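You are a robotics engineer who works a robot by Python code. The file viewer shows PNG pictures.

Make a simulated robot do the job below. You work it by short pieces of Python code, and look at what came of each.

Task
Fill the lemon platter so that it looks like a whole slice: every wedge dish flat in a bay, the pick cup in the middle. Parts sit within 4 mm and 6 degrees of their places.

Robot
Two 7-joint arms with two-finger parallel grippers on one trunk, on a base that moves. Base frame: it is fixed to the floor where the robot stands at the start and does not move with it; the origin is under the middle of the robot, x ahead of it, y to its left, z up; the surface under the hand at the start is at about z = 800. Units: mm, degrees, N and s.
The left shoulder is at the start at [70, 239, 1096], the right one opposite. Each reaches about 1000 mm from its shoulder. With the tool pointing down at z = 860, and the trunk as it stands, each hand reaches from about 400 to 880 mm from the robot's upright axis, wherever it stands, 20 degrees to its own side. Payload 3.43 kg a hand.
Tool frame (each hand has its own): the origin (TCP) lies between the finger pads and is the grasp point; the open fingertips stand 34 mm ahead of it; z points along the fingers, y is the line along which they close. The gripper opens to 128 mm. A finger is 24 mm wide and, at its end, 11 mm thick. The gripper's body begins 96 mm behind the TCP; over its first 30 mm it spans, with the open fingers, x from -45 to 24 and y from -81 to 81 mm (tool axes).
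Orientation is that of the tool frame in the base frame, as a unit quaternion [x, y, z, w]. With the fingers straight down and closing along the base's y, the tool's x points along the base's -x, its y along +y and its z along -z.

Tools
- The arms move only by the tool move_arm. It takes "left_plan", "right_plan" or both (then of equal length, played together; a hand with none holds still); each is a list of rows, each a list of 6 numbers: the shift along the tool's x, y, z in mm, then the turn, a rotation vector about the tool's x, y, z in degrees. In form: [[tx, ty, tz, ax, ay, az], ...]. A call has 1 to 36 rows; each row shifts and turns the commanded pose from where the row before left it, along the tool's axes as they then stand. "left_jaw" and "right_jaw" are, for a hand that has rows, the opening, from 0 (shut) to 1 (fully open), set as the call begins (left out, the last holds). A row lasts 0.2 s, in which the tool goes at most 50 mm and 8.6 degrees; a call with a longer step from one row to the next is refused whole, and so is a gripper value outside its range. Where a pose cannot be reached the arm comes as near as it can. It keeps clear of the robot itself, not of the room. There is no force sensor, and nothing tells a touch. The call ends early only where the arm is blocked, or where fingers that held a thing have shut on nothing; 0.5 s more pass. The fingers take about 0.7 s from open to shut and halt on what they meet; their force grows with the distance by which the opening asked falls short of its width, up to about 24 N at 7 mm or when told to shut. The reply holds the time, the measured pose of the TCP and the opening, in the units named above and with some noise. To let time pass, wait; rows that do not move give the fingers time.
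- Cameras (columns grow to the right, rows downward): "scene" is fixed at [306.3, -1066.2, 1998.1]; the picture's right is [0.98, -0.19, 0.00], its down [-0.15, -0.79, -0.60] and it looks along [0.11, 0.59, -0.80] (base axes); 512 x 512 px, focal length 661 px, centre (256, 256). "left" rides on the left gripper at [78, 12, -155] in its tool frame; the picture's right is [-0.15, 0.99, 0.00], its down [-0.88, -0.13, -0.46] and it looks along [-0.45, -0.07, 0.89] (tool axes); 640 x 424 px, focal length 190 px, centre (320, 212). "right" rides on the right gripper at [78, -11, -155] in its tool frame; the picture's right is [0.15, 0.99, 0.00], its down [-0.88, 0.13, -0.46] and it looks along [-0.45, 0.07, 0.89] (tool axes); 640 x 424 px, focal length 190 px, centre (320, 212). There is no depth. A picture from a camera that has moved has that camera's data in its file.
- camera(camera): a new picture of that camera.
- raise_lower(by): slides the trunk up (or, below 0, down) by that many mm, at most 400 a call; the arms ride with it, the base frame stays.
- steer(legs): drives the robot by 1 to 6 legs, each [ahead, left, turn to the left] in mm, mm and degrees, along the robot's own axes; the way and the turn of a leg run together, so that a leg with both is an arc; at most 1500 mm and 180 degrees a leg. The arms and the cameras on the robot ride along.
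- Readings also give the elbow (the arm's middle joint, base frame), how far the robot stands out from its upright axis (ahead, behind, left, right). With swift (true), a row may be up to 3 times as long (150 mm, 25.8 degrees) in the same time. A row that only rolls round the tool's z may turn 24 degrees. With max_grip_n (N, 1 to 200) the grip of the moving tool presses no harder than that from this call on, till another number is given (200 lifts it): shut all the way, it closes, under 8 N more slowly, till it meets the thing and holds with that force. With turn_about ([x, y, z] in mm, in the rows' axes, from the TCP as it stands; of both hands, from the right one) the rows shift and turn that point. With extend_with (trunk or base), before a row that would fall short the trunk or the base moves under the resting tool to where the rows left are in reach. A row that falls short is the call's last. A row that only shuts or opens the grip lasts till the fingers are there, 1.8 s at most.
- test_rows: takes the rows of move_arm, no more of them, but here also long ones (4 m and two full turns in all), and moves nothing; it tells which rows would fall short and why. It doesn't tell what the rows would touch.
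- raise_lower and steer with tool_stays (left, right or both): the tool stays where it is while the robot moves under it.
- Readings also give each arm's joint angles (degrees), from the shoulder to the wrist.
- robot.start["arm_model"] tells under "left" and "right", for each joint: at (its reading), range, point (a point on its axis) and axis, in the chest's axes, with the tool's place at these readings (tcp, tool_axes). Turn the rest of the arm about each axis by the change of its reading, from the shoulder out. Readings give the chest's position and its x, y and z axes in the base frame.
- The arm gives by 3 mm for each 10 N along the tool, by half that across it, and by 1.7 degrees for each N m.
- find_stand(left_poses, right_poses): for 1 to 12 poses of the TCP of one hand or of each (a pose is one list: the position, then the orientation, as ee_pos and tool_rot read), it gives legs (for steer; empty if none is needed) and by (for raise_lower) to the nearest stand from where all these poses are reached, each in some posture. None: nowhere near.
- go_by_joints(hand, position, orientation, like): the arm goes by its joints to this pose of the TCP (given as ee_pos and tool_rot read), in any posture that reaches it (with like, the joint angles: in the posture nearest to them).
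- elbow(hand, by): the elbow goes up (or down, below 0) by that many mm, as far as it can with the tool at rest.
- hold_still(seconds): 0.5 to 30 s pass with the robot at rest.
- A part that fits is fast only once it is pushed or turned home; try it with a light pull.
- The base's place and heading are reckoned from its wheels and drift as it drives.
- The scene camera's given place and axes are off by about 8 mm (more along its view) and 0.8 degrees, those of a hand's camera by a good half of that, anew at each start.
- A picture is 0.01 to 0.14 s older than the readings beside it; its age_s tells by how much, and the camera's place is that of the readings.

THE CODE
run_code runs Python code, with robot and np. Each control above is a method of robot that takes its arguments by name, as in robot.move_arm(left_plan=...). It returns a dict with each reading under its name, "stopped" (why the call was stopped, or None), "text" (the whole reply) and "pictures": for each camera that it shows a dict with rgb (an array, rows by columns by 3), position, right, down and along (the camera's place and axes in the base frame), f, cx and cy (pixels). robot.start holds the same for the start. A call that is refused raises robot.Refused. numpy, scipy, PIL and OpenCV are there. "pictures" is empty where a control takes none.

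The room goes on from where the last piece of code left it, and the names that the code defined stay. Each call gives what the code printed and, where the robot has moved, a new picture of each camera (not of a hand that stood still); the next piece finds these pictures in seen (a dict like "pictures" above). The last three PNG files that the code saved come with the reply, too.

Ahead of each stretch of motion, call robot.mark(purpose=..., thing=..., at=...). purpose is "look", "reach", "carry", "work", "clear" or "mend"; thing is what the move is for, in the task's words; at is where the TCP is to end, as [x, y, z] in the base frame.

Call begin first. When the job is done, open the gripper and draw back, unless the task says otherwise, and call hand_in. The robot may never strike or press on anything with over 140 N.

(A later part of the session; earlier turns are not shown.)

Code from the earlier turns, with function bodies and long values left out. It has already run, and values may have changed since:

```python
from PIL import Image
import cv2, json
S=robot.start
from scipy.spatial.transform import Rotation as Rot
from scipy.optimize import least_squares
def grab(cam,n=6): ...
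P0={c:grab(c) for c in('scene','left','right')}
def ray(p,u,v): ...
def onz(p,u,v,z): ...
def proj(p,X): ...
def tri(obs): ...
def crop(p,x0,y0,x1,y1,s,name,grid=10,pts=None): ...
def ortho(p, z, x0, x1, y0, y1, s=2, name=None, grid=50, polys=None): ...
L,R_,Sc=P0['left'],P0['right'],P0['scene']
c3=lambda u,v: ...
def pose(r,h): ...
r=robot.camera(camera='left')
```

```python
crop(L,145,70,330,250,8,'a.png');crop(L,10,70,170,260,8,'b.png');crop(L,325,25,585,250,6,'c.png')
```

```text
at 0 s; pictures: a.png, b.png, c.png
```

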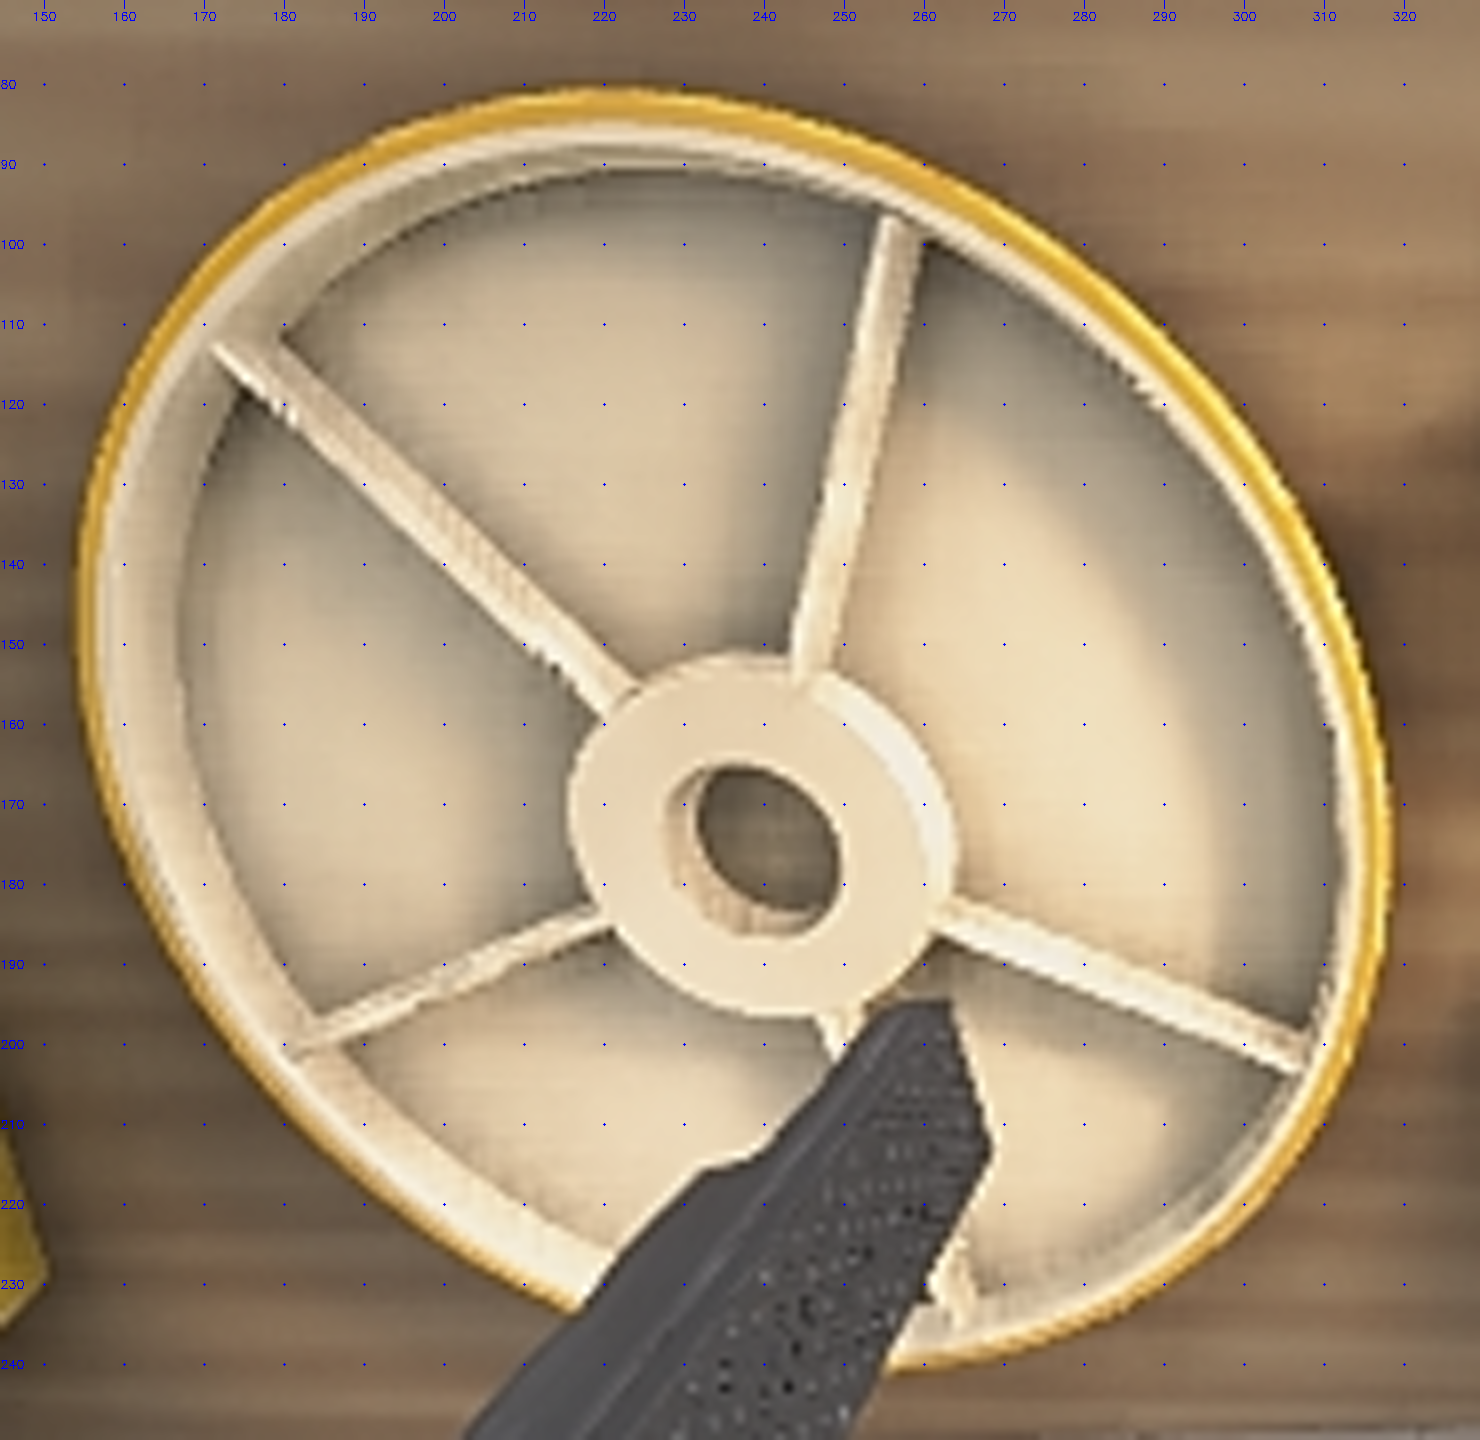

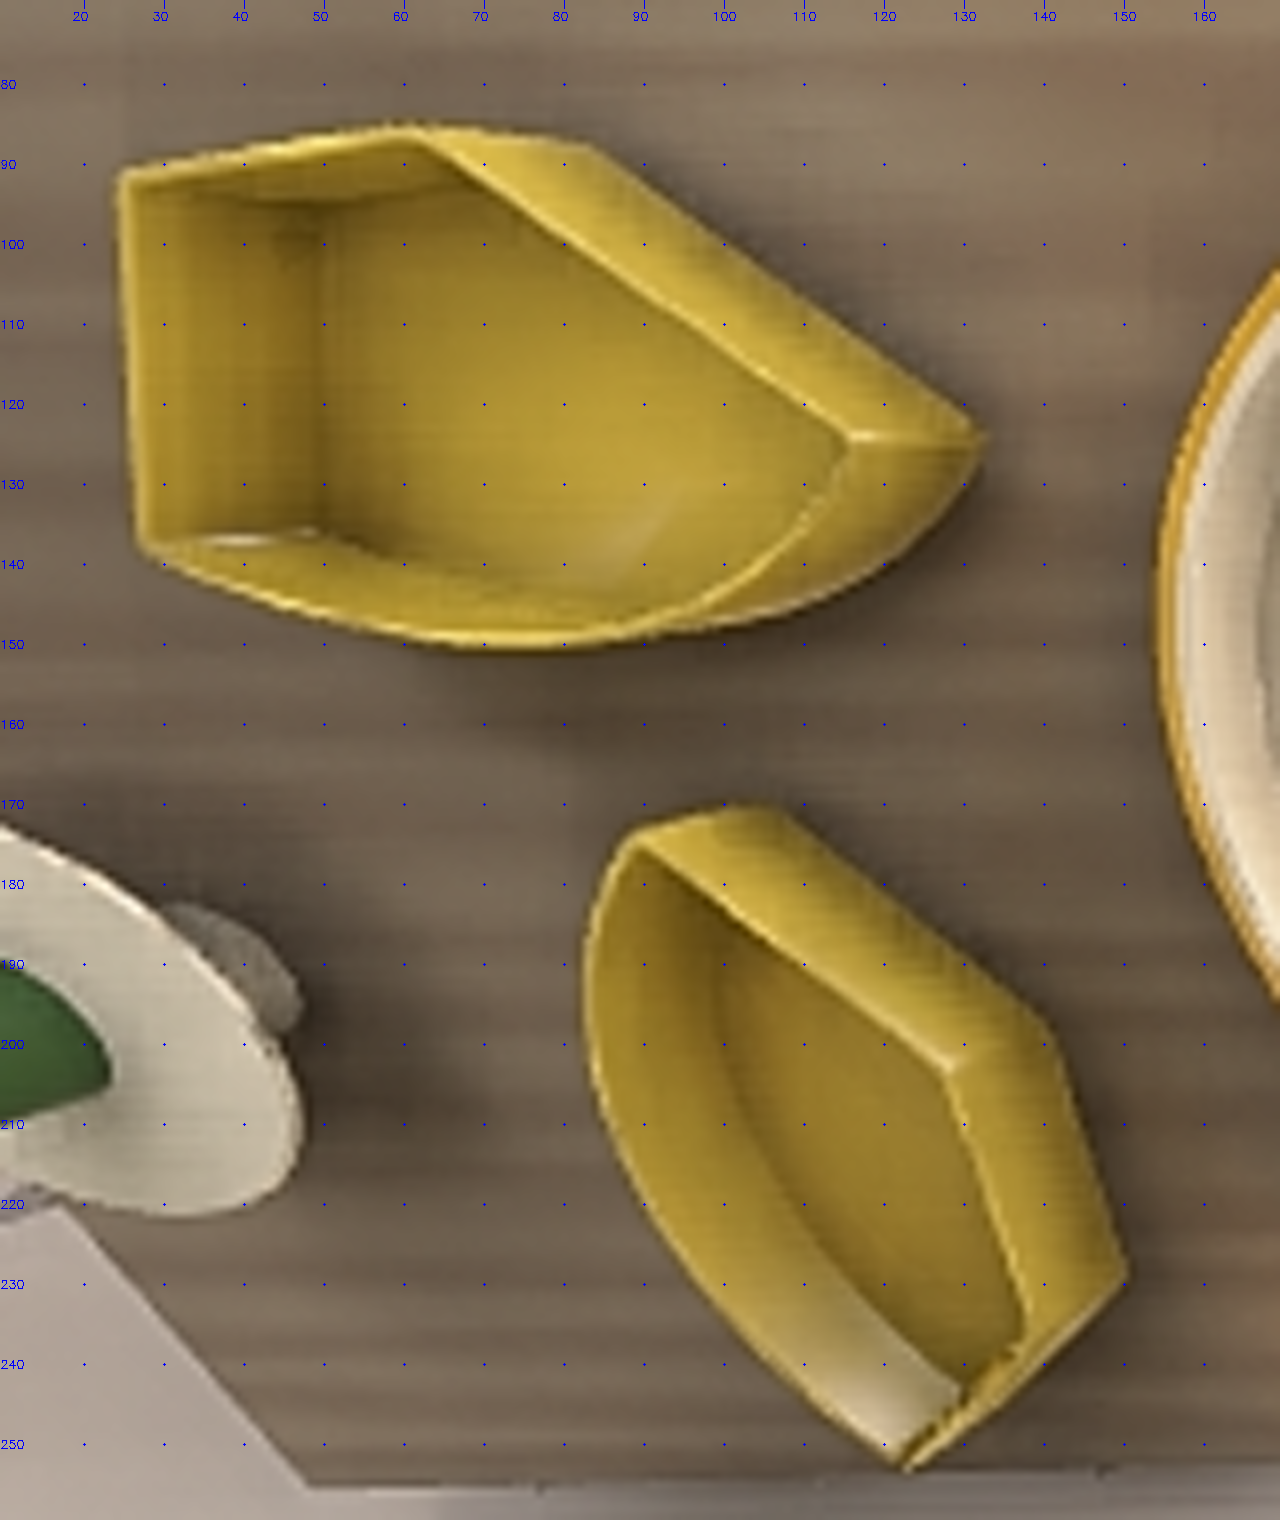

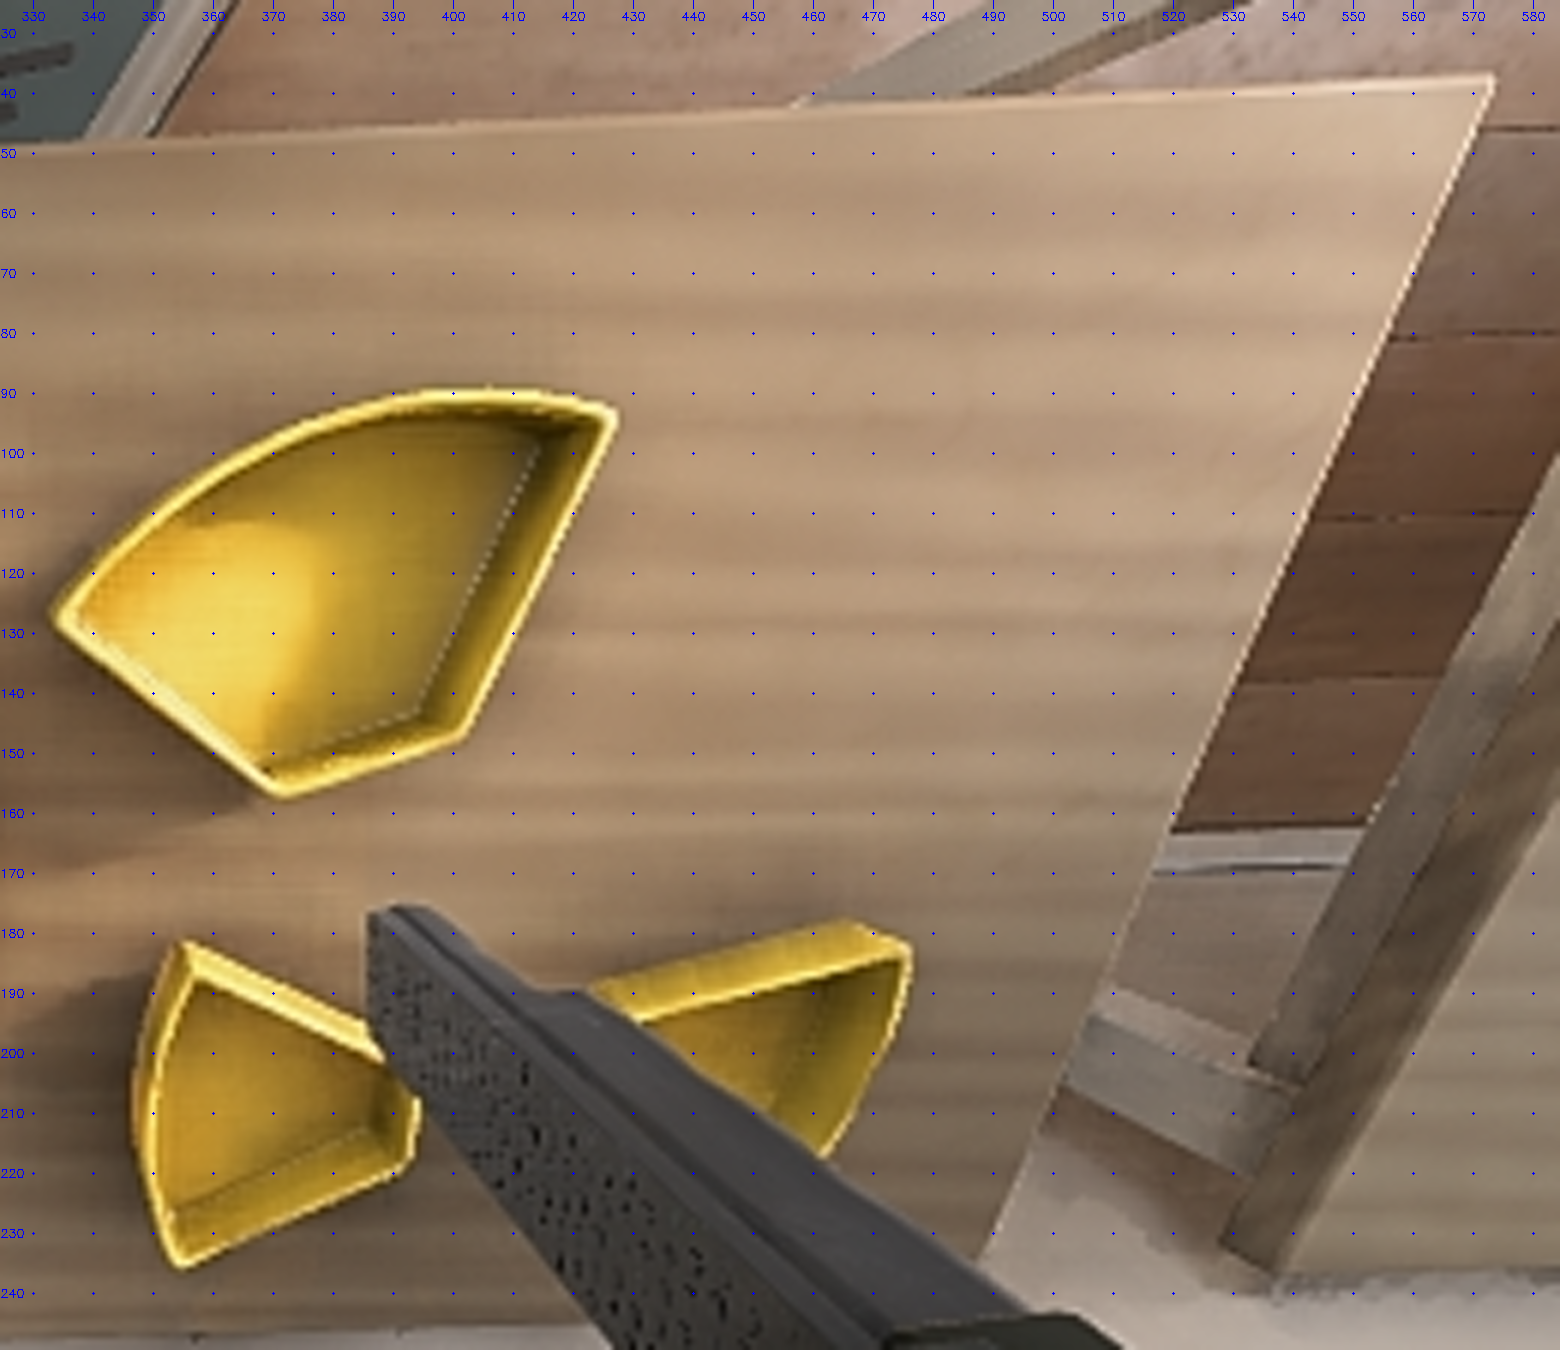

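```python
crop(R_,355,145,570,300,8,'a.png');crop(R_,200,55,385,250,7,'b.png');crop(Sc,195,75,355,310,6,'c.png')
```

```text
at 0 s; pictures: a.png, b.png, c.png
```

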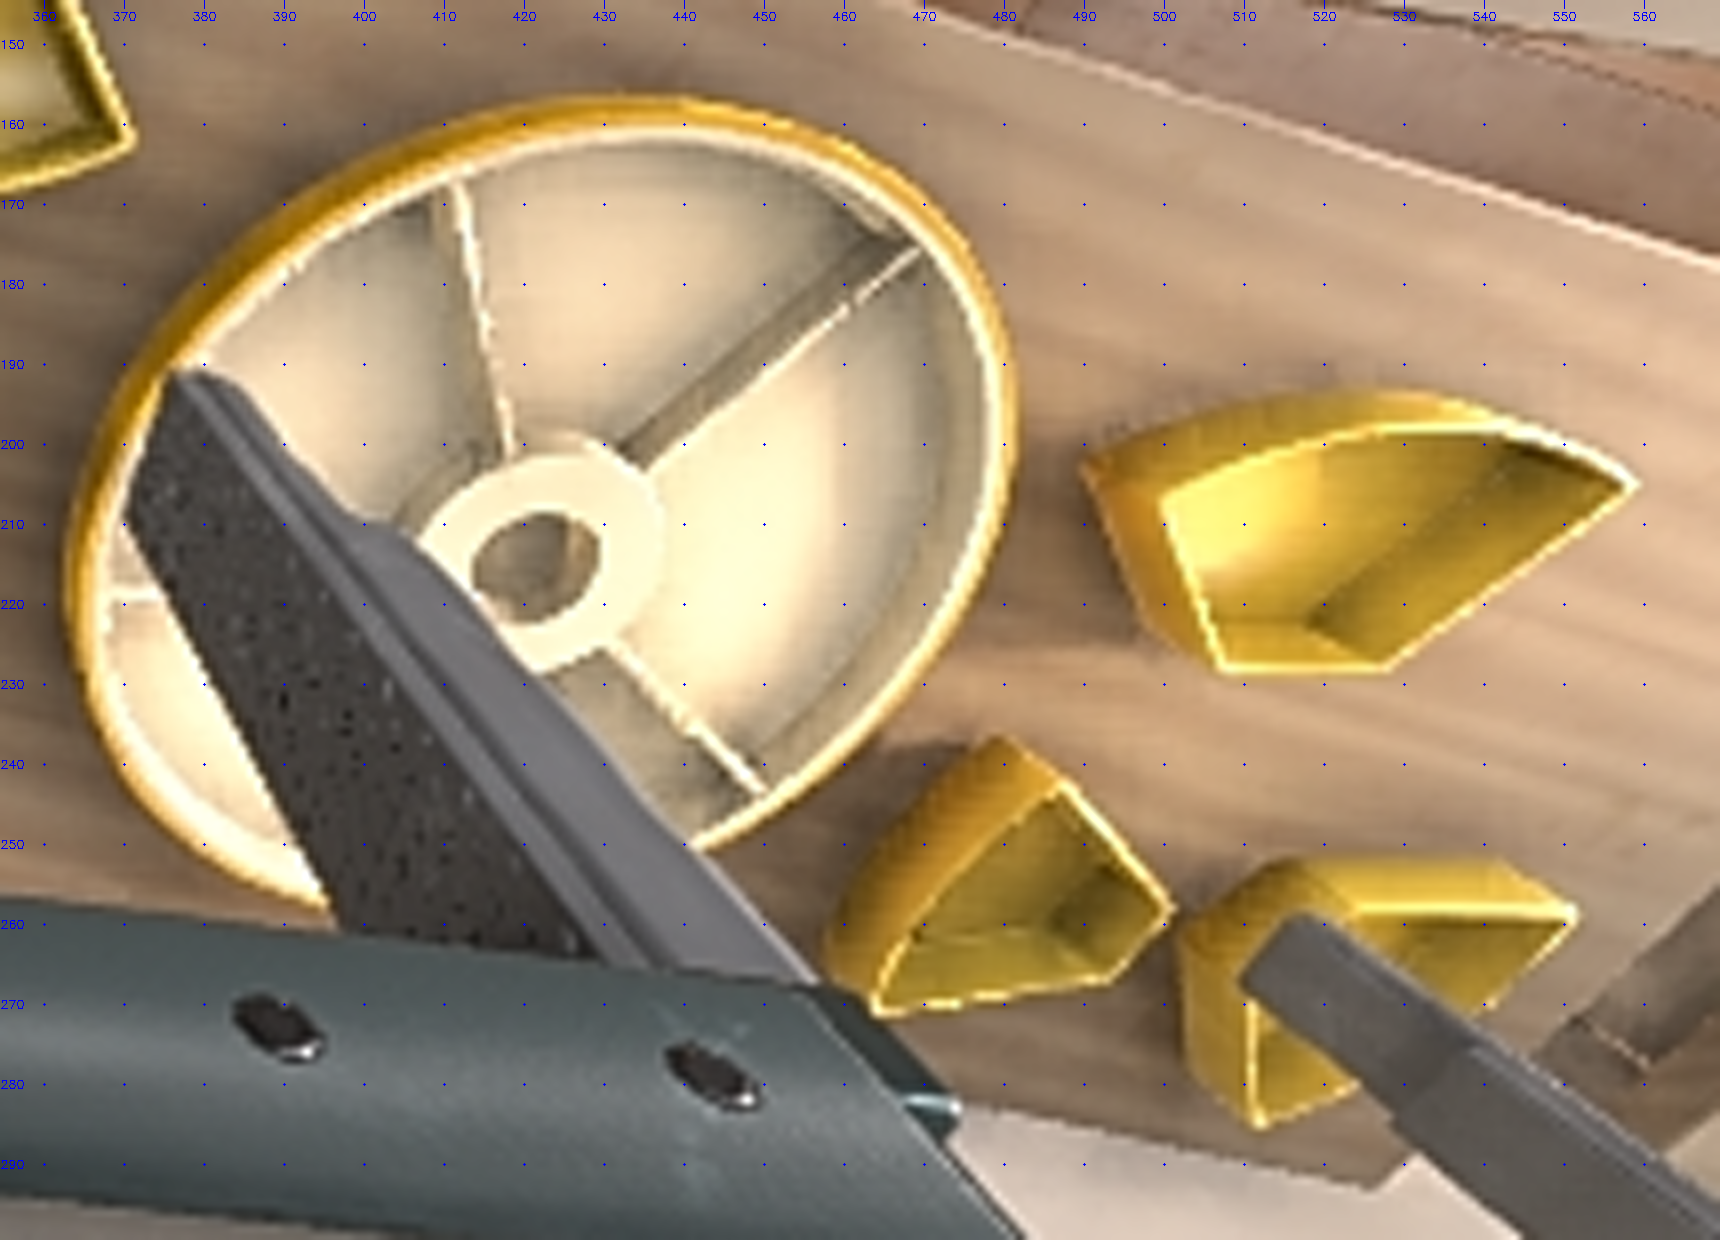

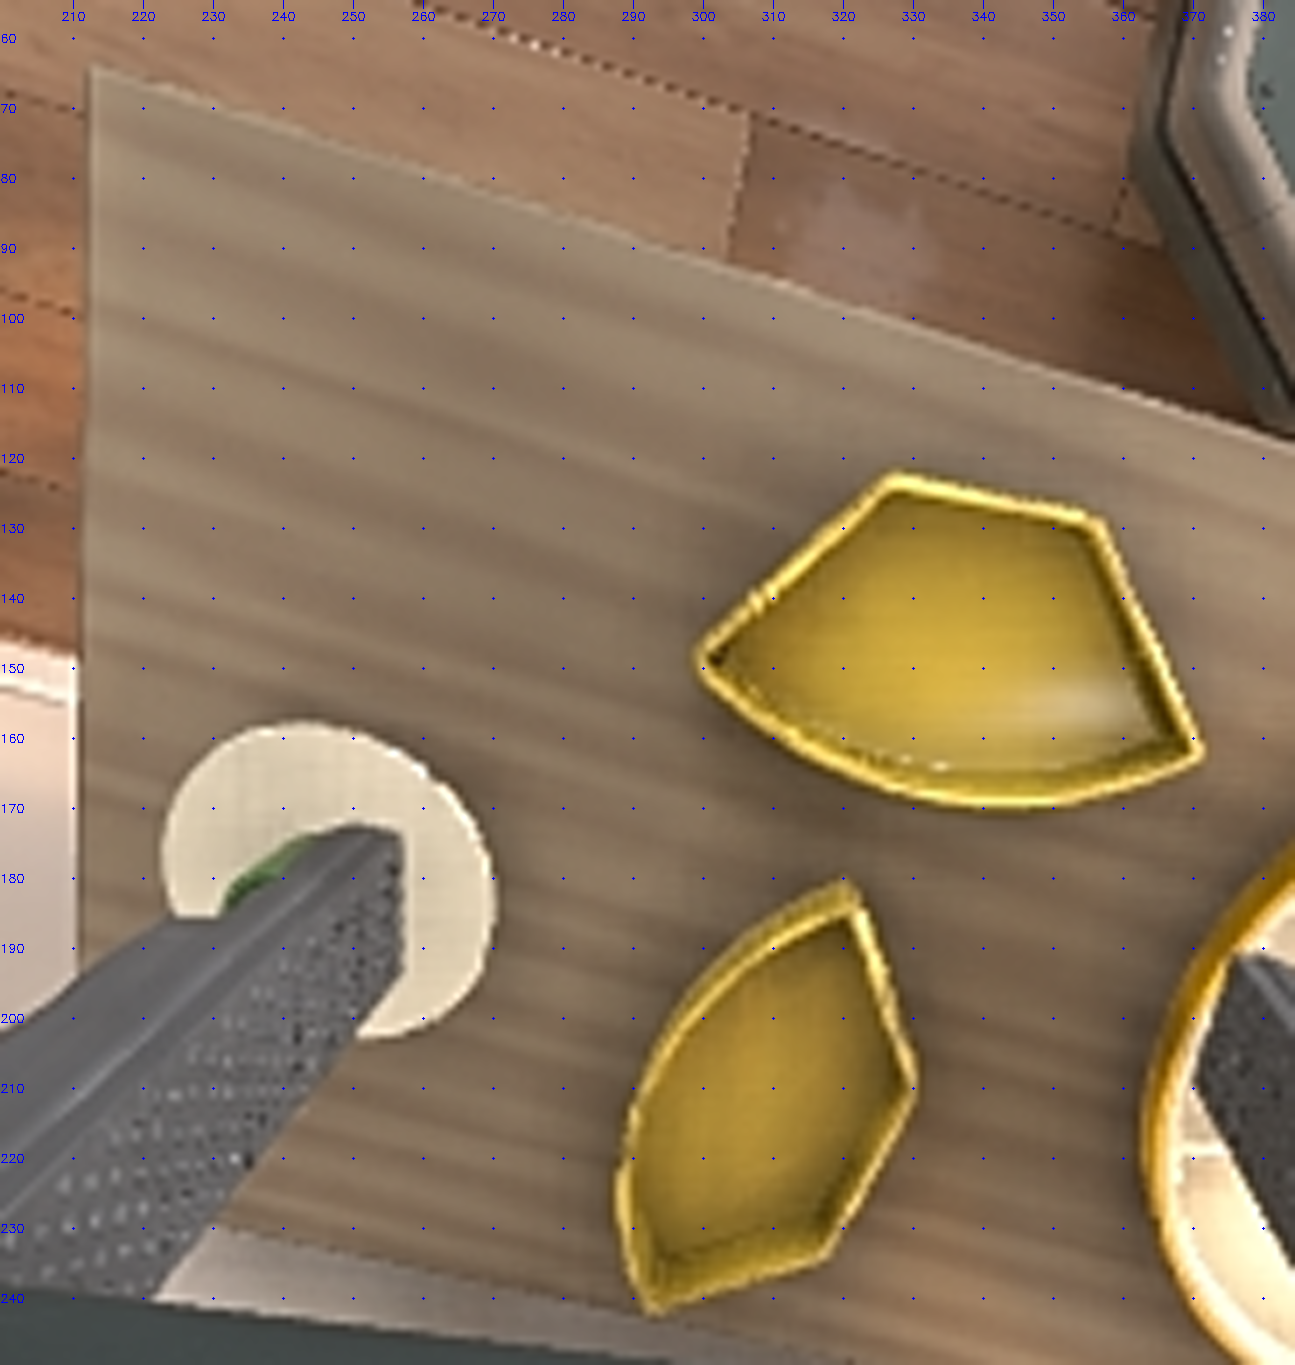

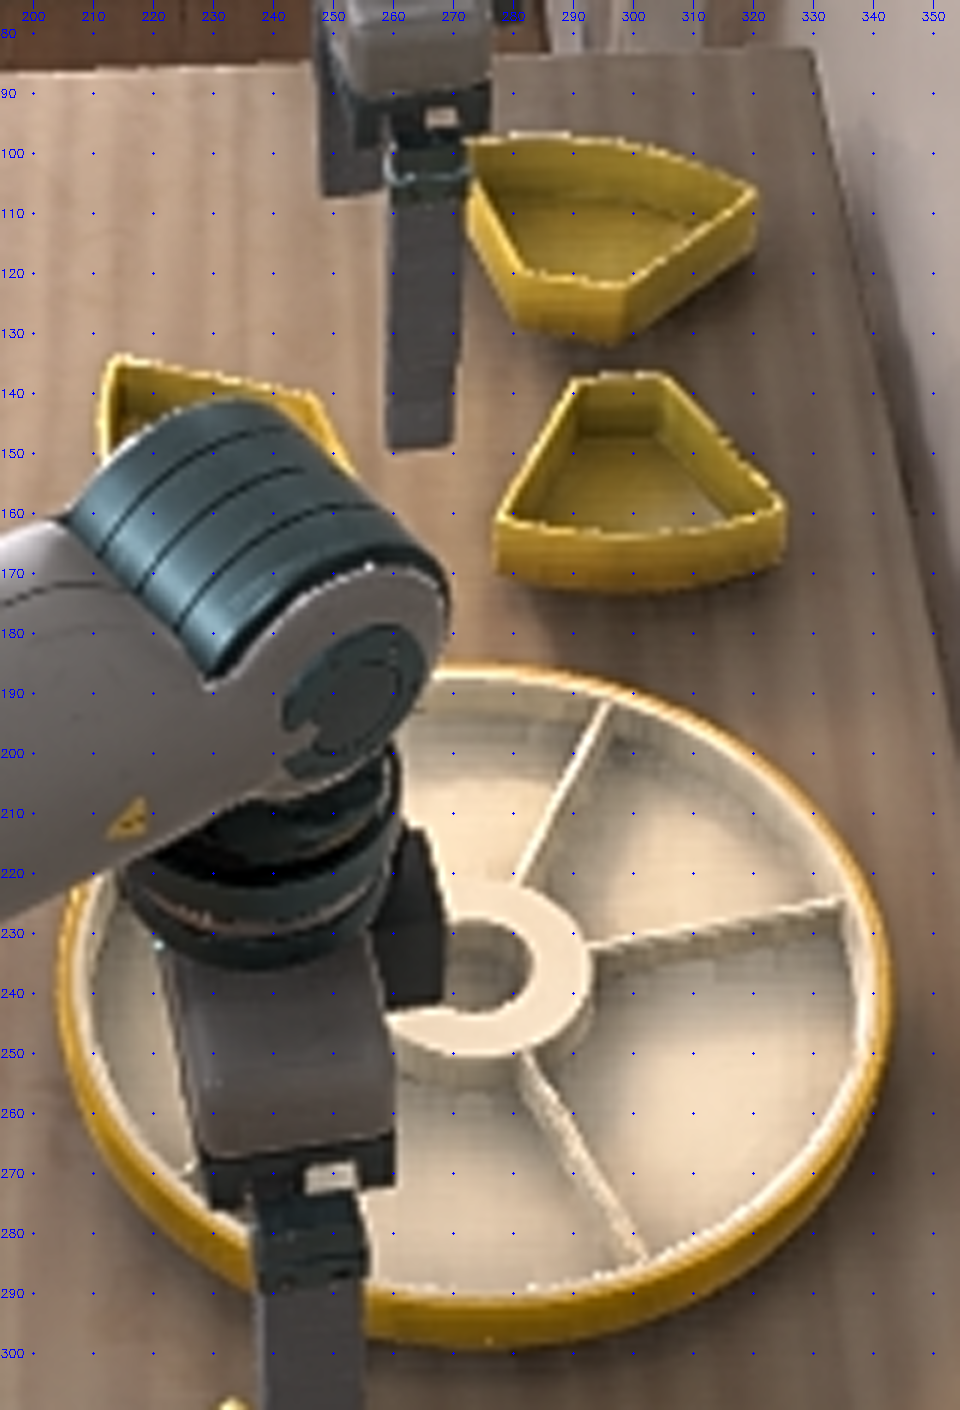

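```python
crop(Sc,180,295,425,512,6,'a.png');crop(L,130,235,560,385,4,'b.png');crop(R_,100,215,510,350,4,'c.png')
```

```text
at 0 s; pictures: a.png, b.png, c.png
```

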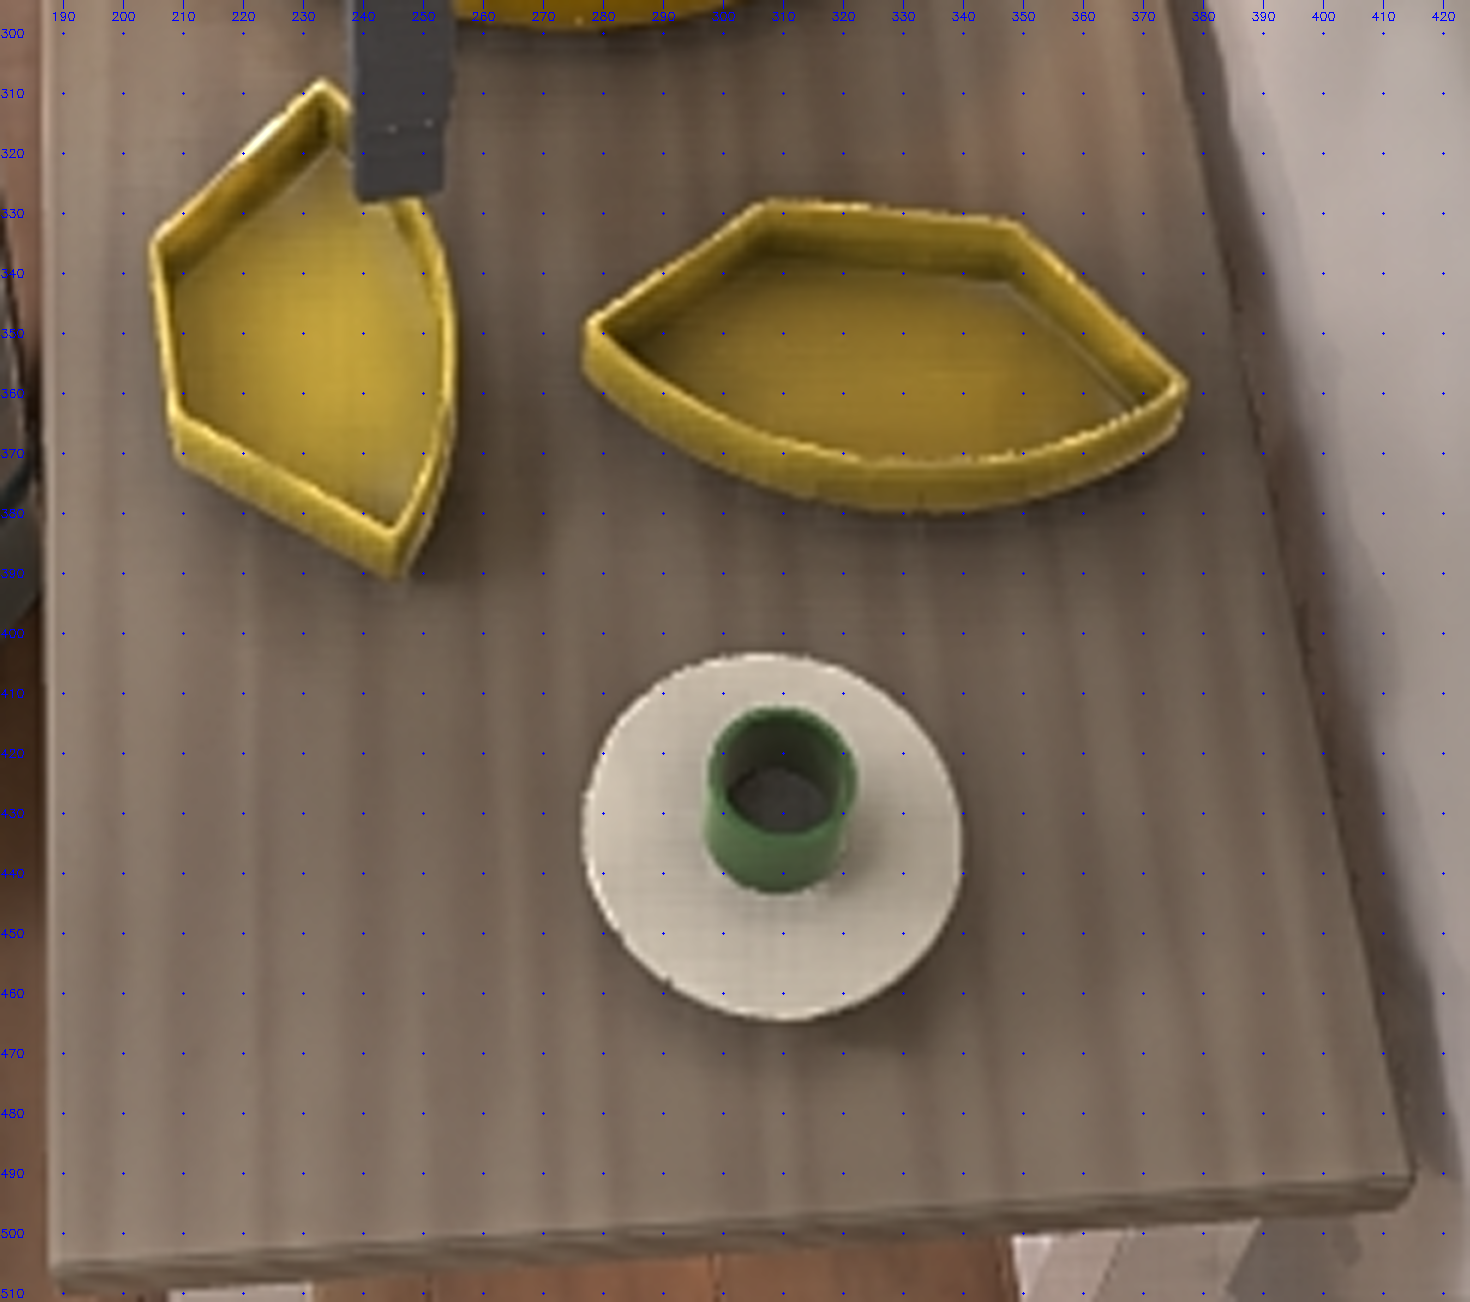

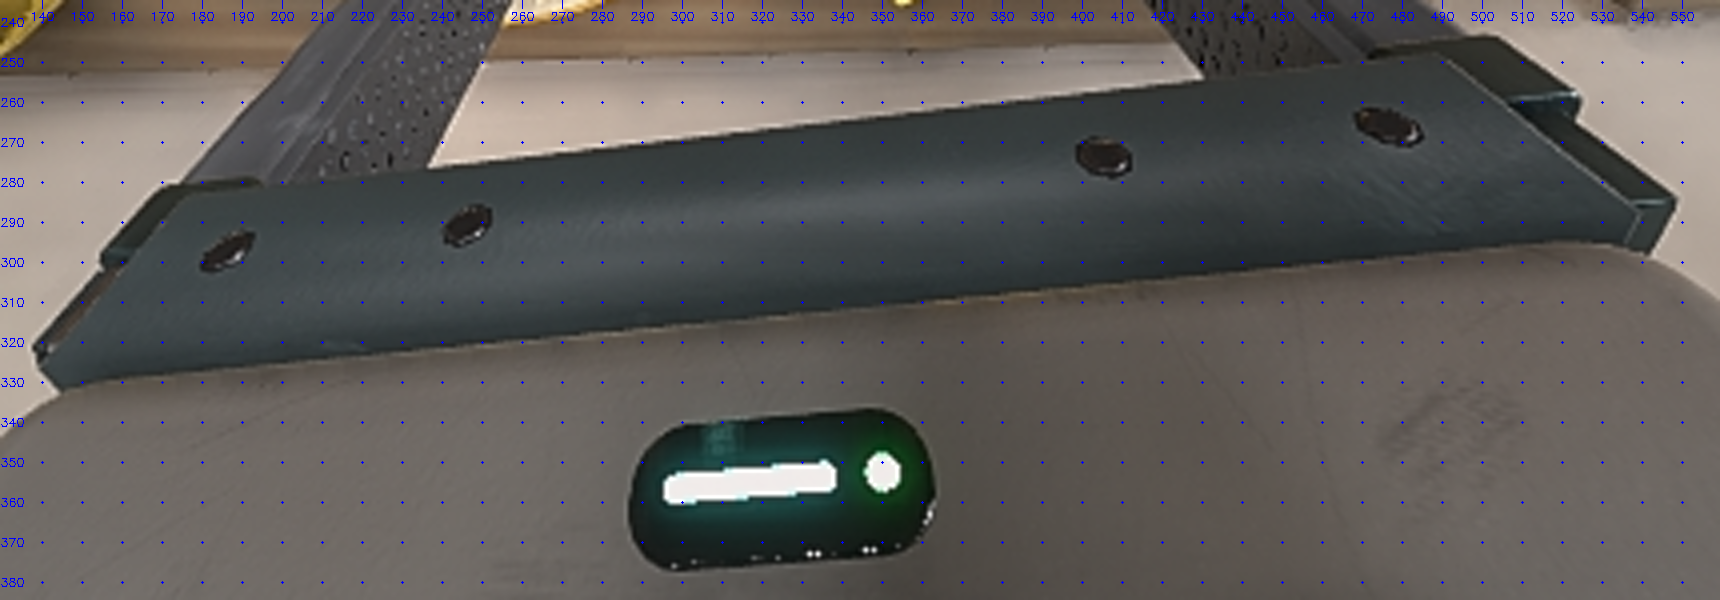

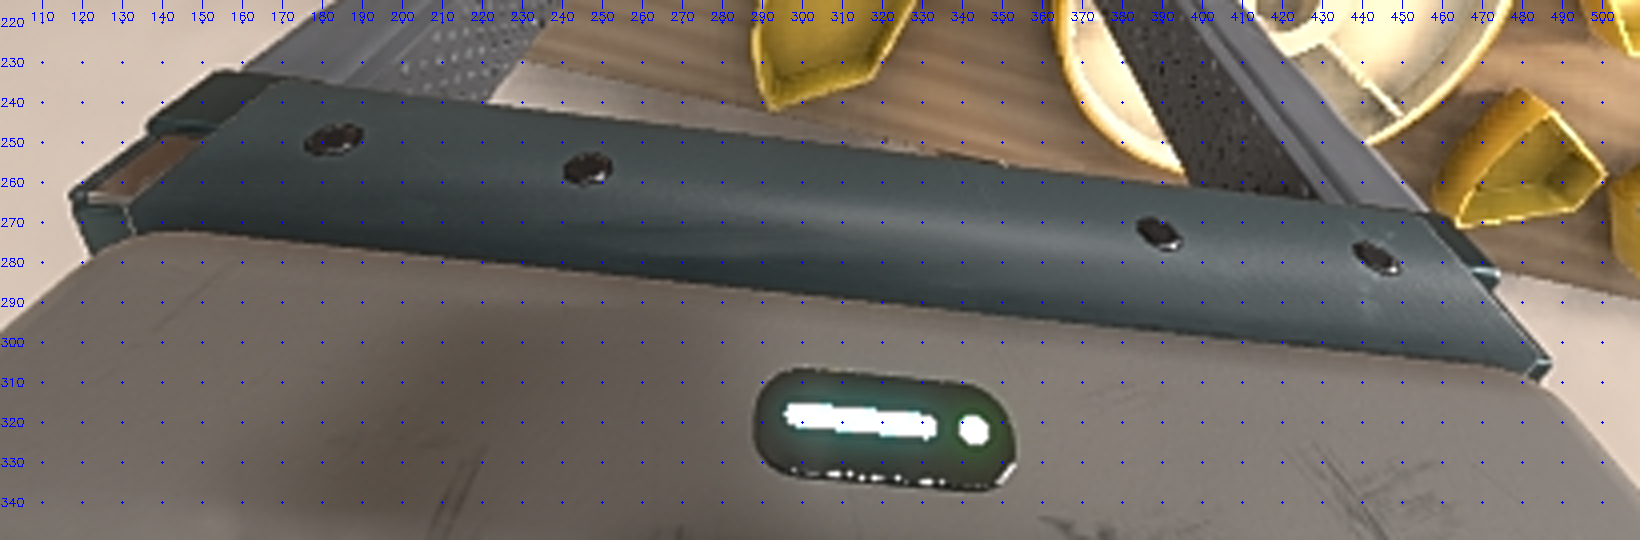

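```python
PAR={};PRI={}
def par(n,v,s=None):
    PAR[n]=np.atleast_1d(np.array(v,float)); PRI[n]=(PAR[n].copy(),None if s is None else np.broadcast_to(np.array(s,float),PAR[n].shape))
def orthn(M):
    U,_,Vt=np.linalg.svd(M);return U@Vt
MOUNT={'left':(np.array([78,11.5,-155.]),orthn(np.array([[-.1461,.9893,0],[-.881,-.1302,-.455],[-.450,-.0665,.8905]]).T)),
       'right':(np.array([78,-11.5,-155.]),orthn(np.array([[.1461,.9893,0],[-.881,.1302,-.455],[-.450,.0665,.8905]]).T))}
for h in('left','right'): par('mp_'+h,[0,0,0],5);par('mr_'+h,[0,0,0],.6)
par('mp_scene',[0,0,0],10);par('mr_scene',[0,0,0],.8)
VIEW={}
def addview(name,cam,p):
    C=orthn(np.array([p['right'],p['down'],p['along']]).T);o=np.array(p['position'],float)
    v=dict(cam=cam,p=p)
    if cam!='scene':
        Rm=C@MOUNT[cam][1].T; v['R']=Rm; v['t']=o-Rm@MOUNT[cam][0]
        par('vp_'+name,[0,0,0],.5);par('vr_'+name,[0,0,0],.1)
    else: v['C']=C;v['o']=o
    VIEW[name]=v
def rv(a): return cv2.Rodrigues(np.radians(np.asarray(a,float)))[0]
def vtool(name,Q=None):
    Q=Q or PAR;v=VIEW[name];return v['t']+Q['vp_'+name],v['R']@rv(Q['vr_'+name])
def vcam(name,Q=None):
    Q=Q or PAR;v=VIEW[name];c=v['cam']
    if c=='scene': o=v['o']+Q['mp_scene'];C=v['C']@rv(Q['mr_scene'])
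    else:
        t,Rm=vtool(name,Q);o=t+Rm@(MOUNT[c][0]+Q['mp_'+c]);C=Rm@MOUNT[c][1]@rv(Q['mr_'+c])
    p=v['p'];return dict(rgb=p['rgb'],position=o,right=C[:,0],down=C[:,1],along=C[:,2],f=p['f'],cx=p['cx']-.5,cy=p['cy']-.5)
addview('L0','left',L);addview('R0','right',R_);addview('S0','scene',Sc)
print(VIEW['L0']['t'],VIEW['R0']['t'],Rot.from_matrix(VIEW['L0']['R']).as_quat(),Rot.from_matrix(VIEW['R0']['R']).as_quat())
def cp(x0,y0,s): return lambda X,Y:np.array([x0+(X+.5)/s-.5,y0+(Y+.5)/s-.5])
La,Lb,Lc,Lf,Lg=cp(145,70,8),cp(10,70,8),cp(325,25,6),cp(225,160,9),cp(130,235,4)
Ra,Rb,Rf,Rg=cp(355,145,8),cp(200,55,7),cp(215,160,9),cp(100,215,4)
Sa,Sb=cp(195,75,6),cp(180,295,6);F3=cp(0,0,3)
pts={ # name: (zname, obs)
'Ai1':('zd',{'L0':Lb(126,180),'R0':Rb(893,482),'S0':Sb(176,408)}),
'Ai2':('zd',{'L0':Lb(415,135),'R0':Rb(1096,524),'S0':Sb(157,245)}),
'Ao1':('zd',{'L0':Lb(146,543),'R0':Rb(703,658),'S0':Sb(396,533)}),
'Ao2':('zd',{'L0':Lb(852,436),'R0':Rb(1197,752),'S0':Sb(324,85)}),
'Bo1':('zd',{'L0':Lb(638,840),'R0':Rb(850,905),'S0':Sb(591,322)}),
'Bi1':('zd',{'L0':Lb(952,1068),'R0':Rb(912,1080),'S0':Sb(765,204)}),
'Bi2':('zd',{'L0':Lb(1032,1340),'R0':Rb(825,1250),'S0':Sb(1016,226)}),
'Bo2':('zd',{'L0':Lb(905,1465),'R0':Rb(652,1308),'S0':Sb(1182,384)}),
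'Co1':('zd',{'L0':Lc(612,413),'R0':Ra(1632,484),'S0':Sa(117,358)}),
'Ci1':('zd',{'L0':Lc(460,733),'R0':Ra(1387,668),'S0':Sa(312,400)}),
'Ci2':('zd',{'L0':Lc(281,792),'R0':Ra(1223,668)}),
'Co2':('zd',{'L0':Lc(63,620),'R0':Ra(1165,500)}),
'Do1':('zd',{'L0':Lc(190,972),'R0':Ra(1060,788),'S0':Sa(500,516)}),
'Do2':('zd',{'L0':Lc(180,1263),'R0':Ra(877,1011),'S0':Sa(781,504)}),
'Di2':('zd',{'L0':Lc(405,1163),'R0':Ra(1110,978),'S0':Sa(660,376)}),
'Di1':('zd',{'R0':Ra(1168,908),'S0':Sa(576,381)}),
'Eo2':('zd',{'L0':Lc(906,950),'R0':Ra(1572,911),'S0':Sa(468,143)}),
'Eo1':('zd',{'R0':Ra(1259,1124),'S0':Sa(753,190)}),
'Ei1':('zd',{'S0':Sa(626,287)}),'Ei2':('zd',{'S0':Sa(522,273)}),
'S1':('zs',{'L0':La(213,345),'R0':Ra(457,183)}),
'S2':('zs',{'L0':La(888,217),'R0':Ra(918,253)}),
'S3':('zs',{'L0':La(1303,1068),'R0':Ra(766,792),'S0':Sa(608,704)}),
'S4':('zs',{'L0':La(962,1322),'S0':Sa(843,901)}),
'S5':('zs',{'L0':La(288,1058),'R0':Ra(108,595),'S0':Sa(645,1252)}),
'H':('zh',{'L0':La(754.5,850.5),'R0':Ra(535,568),'S0':Sa(476,965)}),
'T1':('zt',{'L0':Lc(1494,76),'S0':F3(561,264)}),
'T2':('zt',{'R0':Ra(1372,1190),'S0':Sa(812,47)}),
'T3':('zt',{'R0':Rb(90,65),'S0':Sb(50,1263)}),
'T4':('zt',{'L0':Lb(305,1487),'S0':Sb(1413,1175)}),
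}
for z,v in(('zd',835),('zs',820),('zh',820),('zt',800)): par(z,v,30)
OBS=[] # (view, func(Q)->X, uv, sigma)
for n,(z,ob) in pts.items():
    v=list(ob)[0];par('P'+n,onz(vcam(v),*ob[v],PAR[z][0])[:2])
    for v,uv in ob.items(): OBS.append((v,(lambda Q,n=n,z=z:np.r_[Q['P'+n],Q[z]]),uv,.5))
par('fw',11,1);par('fo',74,2);par('scr',[24,-85,35,62],[3,10,10,10]);par('led',[24,8,-120],[8,10,15])
def tp(view,f): 
    def g(Q):
        t,Rm=vtool(view,Q);return t+Rm@np.array(f(Q),float)
    return g
for v,ob in(('L0',{(1,1):Lf(1452,155),(-1,1):Lf(1452,335),(1,-1):Lf(347,317),(-1,-1):Lf(398,482)}),('R0',{(1,-1):Rf(383,125),(-1,-1):Rf(385,305),(1,1):Rf(1452,283),(-1,1):Rf(1402,448)})):
    for (sx,sy),uv in ob.items(): OBS.append((v,tp(v,lambda Q,sx=sx,sy=sy:[sx*Q['fw'][0],sy*64.05,34]),uv,.5))
for v,hv,ob in(('R0','L0',{1:Ra(1300,912),-1:Ra(1240,980)}),('S0','L0',{1:Sa(386,449),-1:Sa(452,445)}),('S0','R0',{1:Sb(357,202),-1:Sb(443,195)})):
    for sx,uv in ob.items(): OBS.append((v,tp(hv,lambda Q,sx=sx:[sx*Q['fw'][0],-Q['fo'][0],34]),uv,.7))
for v,ob,led in(('L0',[Lg(228,251),Lg(468,225),Lg(1104,157),Lg(1388,127)],Lg(883,472)),('R0',[Rg(334,139),Rg(588,169),Rg(1159,233),Rg(1376,258)],Rg(974,430))):
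    for (k,sg),uv in zip(((3,-1),(2,-1),(2,1),(3,1)),ob): OBS.append((v,tp(v,lambda Q,k=k,sg=sg:[Q['scr'][0],sg*Q['scr'][k],Q['scr'][1]]),uv,.4))
    OBS.append((v,tp(v,lambda Q:Q['led']),led,.4))
EXTRA={}
def solve(free=None,obs=None,extra=None,loss='soft_l1',verbose=True,nfev=30):
    free=list(PAR) if free is None else free
    obs=OBS if obs is None else obs; extra=list(EXTRA.values()) if extra is None else extra
    idx=np.cumsum([0]+[len(PAR[n]) for n in free])
    def un(x):
        Q=dict(PAR)
        for i,n in enumerate(free): Q[n]=x[idx[i]:idx[i+1]]
        return Q
    def res(x):
        Q=un(x);cams={}
        def gc(v):
            if v not in cams: cams[v]=vcam(v,Q)
            return cams[v]
        r=[(proj(gc(v),f(Q))-uv)/s for v,f,uv,s in obs]
        r+=[e(Q,gc) for e in extra]
        r=np.concatenate(r) if r else np.zeros(0)
        r=np.sign(r)*np.sqrt(2*2.25*(np.sqrt(1+r*r/2.25)-1))
        pr=[(Q[n]-PRI[n][0])/PRI[n][1] for n in free if PRI[n][1] is not None]
        return np.concatenate([r]+pr)
    x0=np.concatenate([PAR[n] for n in free])
    def jac(x):
        r0=res(x);J=np.zeros((len(r0),len(x)))
        for i in range(len(x)):
            y=x.copy();y[i]+=1e-3;J[:,i]=(res(y)-r0)/1e-3
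        return J
    s=least_squares(res,x0,jac=jac,max_nfev=nfev,x_scale='jac',ftol=1e-5)
    Q=un(s.x);PAR.update({n:Q[n].copy() for n in free})
    sd=np.sqrt(np.diag(np.linalg.pinv(s.jac.T@s.jac)))
    SD={n:sd[idx[i]:idx[i+1]] for i,n in enumerate(free)}
    if verbose: print('rms',np.sqrt(np.mean(s.fun**2)),len(s.fun))
    return SD
SD=solve()
np.set_printoptions(suppress=True,precision=2,linewidth=160)
for n in PAR: print(n,PAR[n],SD[n])
print([ (i,v,(proj(vcam(v),f(PAR))-uv).round(1)) for i,(v,f,uv,s) in enumerate(OBS) if np.abs(proj(vcam(v),f(PAR))-uv).max()>.9])
for k in range(1,6):
    d=PAR[f'PS{k}']-PAR['PH'];print(k,np.hypot(*d),np.degrees(np.arctan2(d[1],d[0])))
for d in 'ABCDE':
    i1,i2,o1,o2=[PAR['P'+d+k] for k in('i1','i2','o1','o2')]
    a=lambda v:np.degrees(np.arctan2(v[1],v[0]))
    print(d,'in',np.linalg.norm(i1-i2).round(1),'out',np.linalg.norm(o1-o2).round(1),'sides',np.linalg.norm(o1-i1).round(1),np.linalg.norm(o2-i2).round(1),'angle',(a(o2-i2)-a(o1-i1))%360,'axis',a(o1+o2-i1-i2),a(o2-o1)-90)
```

```text
[ 522.63812692   12.95728449 1044.00706398] [ 399.78614026 -466.03671051 1127.35495224] [-6.12397346e-05  9.99999746e-01  4.76440920e-04 -5.26525779e-04] [-6.28442439e-05  9.99999810e-01  4.95066476e-04 -3.62541002e-04]
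rms 0.5623143005479186 241
mp_left [-1.09 -4.35  3.08] [0.53 0.31 0.58]
mr_left [-0.18 -0.33  0.23] [0.15 0.1  0.08]
mp_right [-1.45  2.69 -5.7 ] [0.55 0.33 0.59]
mr_right [-0.35  0.3  -0.19] [0.14 0.1  0.08]
mp_scene [ 3.94 -9.73 -4.14] [3.01 2.31 4.11]
mr_scene [ 0.56  0.02 -0.65] [0.12 0.13 0.13]
vp_L0 [-0.13 -0.11 -0.36] [0.47 0.49 0.47]
vr_L0 [-0.05  0.01  0.04] [0.08 0.09 0.09]
vp_R0 [0.12 0.13 0.37] [0.47 0.49 0.46]
vr_R0 [-0.03 -0.01  0.01] [0.08 0.09 0.09]
zd [830.83] [1.25]
zs [828.11] [1.22]
zh [828.64] [1.59]
zt [798.19] [1.79]
PAi1 [ 340.14 -451.96] [0.95 0.96]
PAi2 [ 342.37 -387.76] [0.91 0.88]
PAo1 [ 402.38 -507.17] [1.01 1.  ]
PAo2 [ 407.02 -335.67] [0.9  0.85]
PBo1 [ 480.3  -444.33] [1.01 0.97]
PBi1 [ 548.38 -408.54] [1.13 1.07]
PBi2 [ 629.71 -432.92] [1.28 1.07]
PBo2 [ 668.17 -500.32] [1.35 1.14]
PCo1 [442.85 196.91] [1.02 1.34]
PCi1 [521.27 159.57] [1.1  1.29]
PCi2 [530.73 104.47] [1.15 1.21]
PCo2 [471.29  43.05] [1.   1.04]
PDo1 [586.24  73.49] [1.2 1.2]
PDo2 [702.83  61.77] [1.47 1.28]
PDi2 [671.34 146.06] [1.46 1.39]
PDi1 [634.74 148.96] [1.56 1.81]
PEo2 [615.47 309.62] [1.51 1.81]
PEo1 [738.67 257.02] [1.83 2.15]
PEi1 [668.34 203.94] [1.83 2.41]
PEi2 [625.54 220.63] [1.8  2.42]
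PS1 [ 404.63 -232.57] [0.93 0.91]
PS2 [404.01 -81.74] [0.91 0.9 ]
PS3 [607.98 -31.98] [1.16 1.03]
PS4 [ 674.31 -146.44] [1.4  1.28]
PS5 [ 563.36 -297.29] [1.08 0.97]
PH [ 529.2  -155.69] [1.   0.89]
PT1 [399.46 436.89] [1.34 2.86]
PT2 [802.24 389.93] [2.14 3.06]
PT3 [ 266.29 -705.46] [1.32 1.36]
PT4 [ 668.36 -752.76] [1.65 1.66]
fw [11.22] [0.19]
fo [75.22] [1.05]
scr [  21.53 -101.32   29.82   54.3 ] [1.48 1.49 0.78 1.4 ]
led [  23.03    6.61 -125.76] [1.72 0.24 1.05]
[(15, 'L0', array([-1.4, -0.2])), (16, 'R0', array([0.5, 1.1])), (18, 'L0', array([ 0.4, -1.2])), (47, 'S0', array([-1.4,  0.3]))]
1 146.38737082148688 -148.3172116132277
2 145.39582622439124 149.42892632913882
3 146.66463039470412 57.507216972578895
4 145.40790748528826 3.6474324418189226
5 145.66239353282003 -76.43686323306859
A in 64.2 out 171.6 sides 83.2 83.0 angle 80.43309175991098 axis -1.4040895945695795 -1.5483654929236224
B in 84.9 out 196.0 sides 76.9 77.6 angle 91.98491167522731 axis -106.0129476210827 -106.59621212187422
C in 55.9 out 156.5 sides 86.9 85.5 angle 71.39836100205684 axis -170.0896837907513 -169.52891814328558
D in 36.7 out 117.2 sides 89.7 90.0 angle 53.213632478263094 axis -96.07886367249806 -95.73939309178644
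E in 45.9 out 134.0 sides 88.1 89.6 angle 59.40981204404631 axis 67.01583462383743 66.88050234773559
at 0 s; pictures: none, as the robot has not moved
```

```python
cL,cR,cS=vcam('L0'),vcam('R0'),vcam('S0')
H=PAR['PH']
def fitcirc(obs,r0,z0,c=None):
    def res(x):
        cc=H if c is None else x[2:4]
        return np.array([np.hypot(*(onz(p,*uv,x[1])[:2]-cc))-x[0] for p,uv in obs])
    s=least_squares(res,[r0,z0]+([] if c is None else list(c)));return s.x,s.fun.round(1)
print('floor edge',fitcirc([(cL,La(*q)) for q in[(178,650),(205,465),(400,235),(660,170),(240,890),(450,1170),(560,1240),(1200,1215)]],146,808))
print('yellow/white',fitcirc([(cL,La(*q)) for q in[(97,600),(620,122),(1370,850),(300,207),(1100,325),(1290,1160),(400,1185),(160,900)]],150,830))
print('hub top outer',fitcirc([(cL,La(*q)) for q in[(566,810),(780,1017),(650,967),(900,983)]]+[(cS,Sa(593,968)),(cS,Sa(480,1056)),(cS,Sa(475,880))],43,828))
print('hub bottom outer',fitcirc([(cL,La(*q)) for q in[(958,850),(750,652),(900,720)]]+[(cS,Sa(470,1084))],43,808))
print('hole top',fitcirc([(cL,La(*q)) for q in[(667,830),(842,865),(770,937),(735,764)]]+[(cS,Sa(533,965)),(cS,Sa(478,1013)),(cS,Sa(474,917))],23,828))
print('hole bottom',fitcirc([(cL,La(*q)) for q in[(697,820),(790,912),(725,880)]]+[(cS,Sa(472,950))],23,808))
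print('stand top',fitcirc([(cS,Sb(*q)) for q in[(583,825),(962,840),(765,653),(785,1020)]]+[(cR,Rb(*q)) for q in[(162,855),(305,722),(497,900),(380,1038)]]+[(cL,Lb(*q)) for q in[(302,1130),(180,1216),(100,875)]],55,880,c=[490,-640]))
def circ(c,r,z,a0=0,a1=360,n=91):
    a=np.radians(np.linspace(a0,a1,n));return np.stack([c[0]+r*np.cos(a),c[1]+r*np.sin(a),np.full(n,float(z))],-1)
for nm,(u,top) in {'Ao2':(Lb(985,435),Lb(858,436)),'Bi2':(Lb(1130,1272),Lb(1037,1340))}.items():
    print(nm,[(z,onz(cL,*u,z).round(1)) for z in(796,798,800,802)],onz(cL,*top,830.8))
ortho(cL,829,355,700,-330,20,4,'a.png');ortho(cS,829,355,700,-330,20,4,'b.png')
```

```text
floor edge (array([145.91, 814.93]), array([-2.1, -1.7, -1.7, -1.2, -2.9,  1.9,  2. ,  5.7]))
yellow/white (array([152.49, 828.31]), array([-0. , -0.8,  0.2,  0.3, -2.4,  3.8, -2. ,  0.8]))
hub top outer (array([ 44.54, 828.46]), array([ 1. , -0.1,  0.4,  2. ,  0.1, -1.3, -2.2]))
hub bottom outer (array([ 46.24, 814.87]), array([ 0.3, -0.6,  0.5, -0.2]))
hole top (array([ 22.19, 829.01]), array([-1. , -0.7, -0. , -0.4, -0.2,  1.1,  1.2]))
hole bottom (array([ 21.11, 811.78]), array([-0.2,  0.3, -0.2,  0.1]))
stand top (array([  58.39,  834.46,  499.41, -628.09]), array([-0.2, -1. , -0. ,  0.1,  0.3, -0.4, -0.3,  0.6, -0.3,  0.4,  0.7]))
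Ao2 [(796, array([ 407.4, -337.4,  796. ])), (798, array([ 407.5, -335.6,  798. ])), (800, array([ 407.7, -333.9,  800. ])), (802, array([ 407.9, -332.1,  802. ]))] [ 406.63 -333.96  830.8 ]
Bi2 [(796, array([ 631.6, -434.1,  796. ])), (798, array([ 630.7, -431.9,  798. ])), (800, array([ 629.8, -429.6,  800. ])), (802, array([ 628.9, -427.3,  802. ]))] [ 632.94 -434.33  830.8 ]
at 0 s; pictures: a.png, b.png
```

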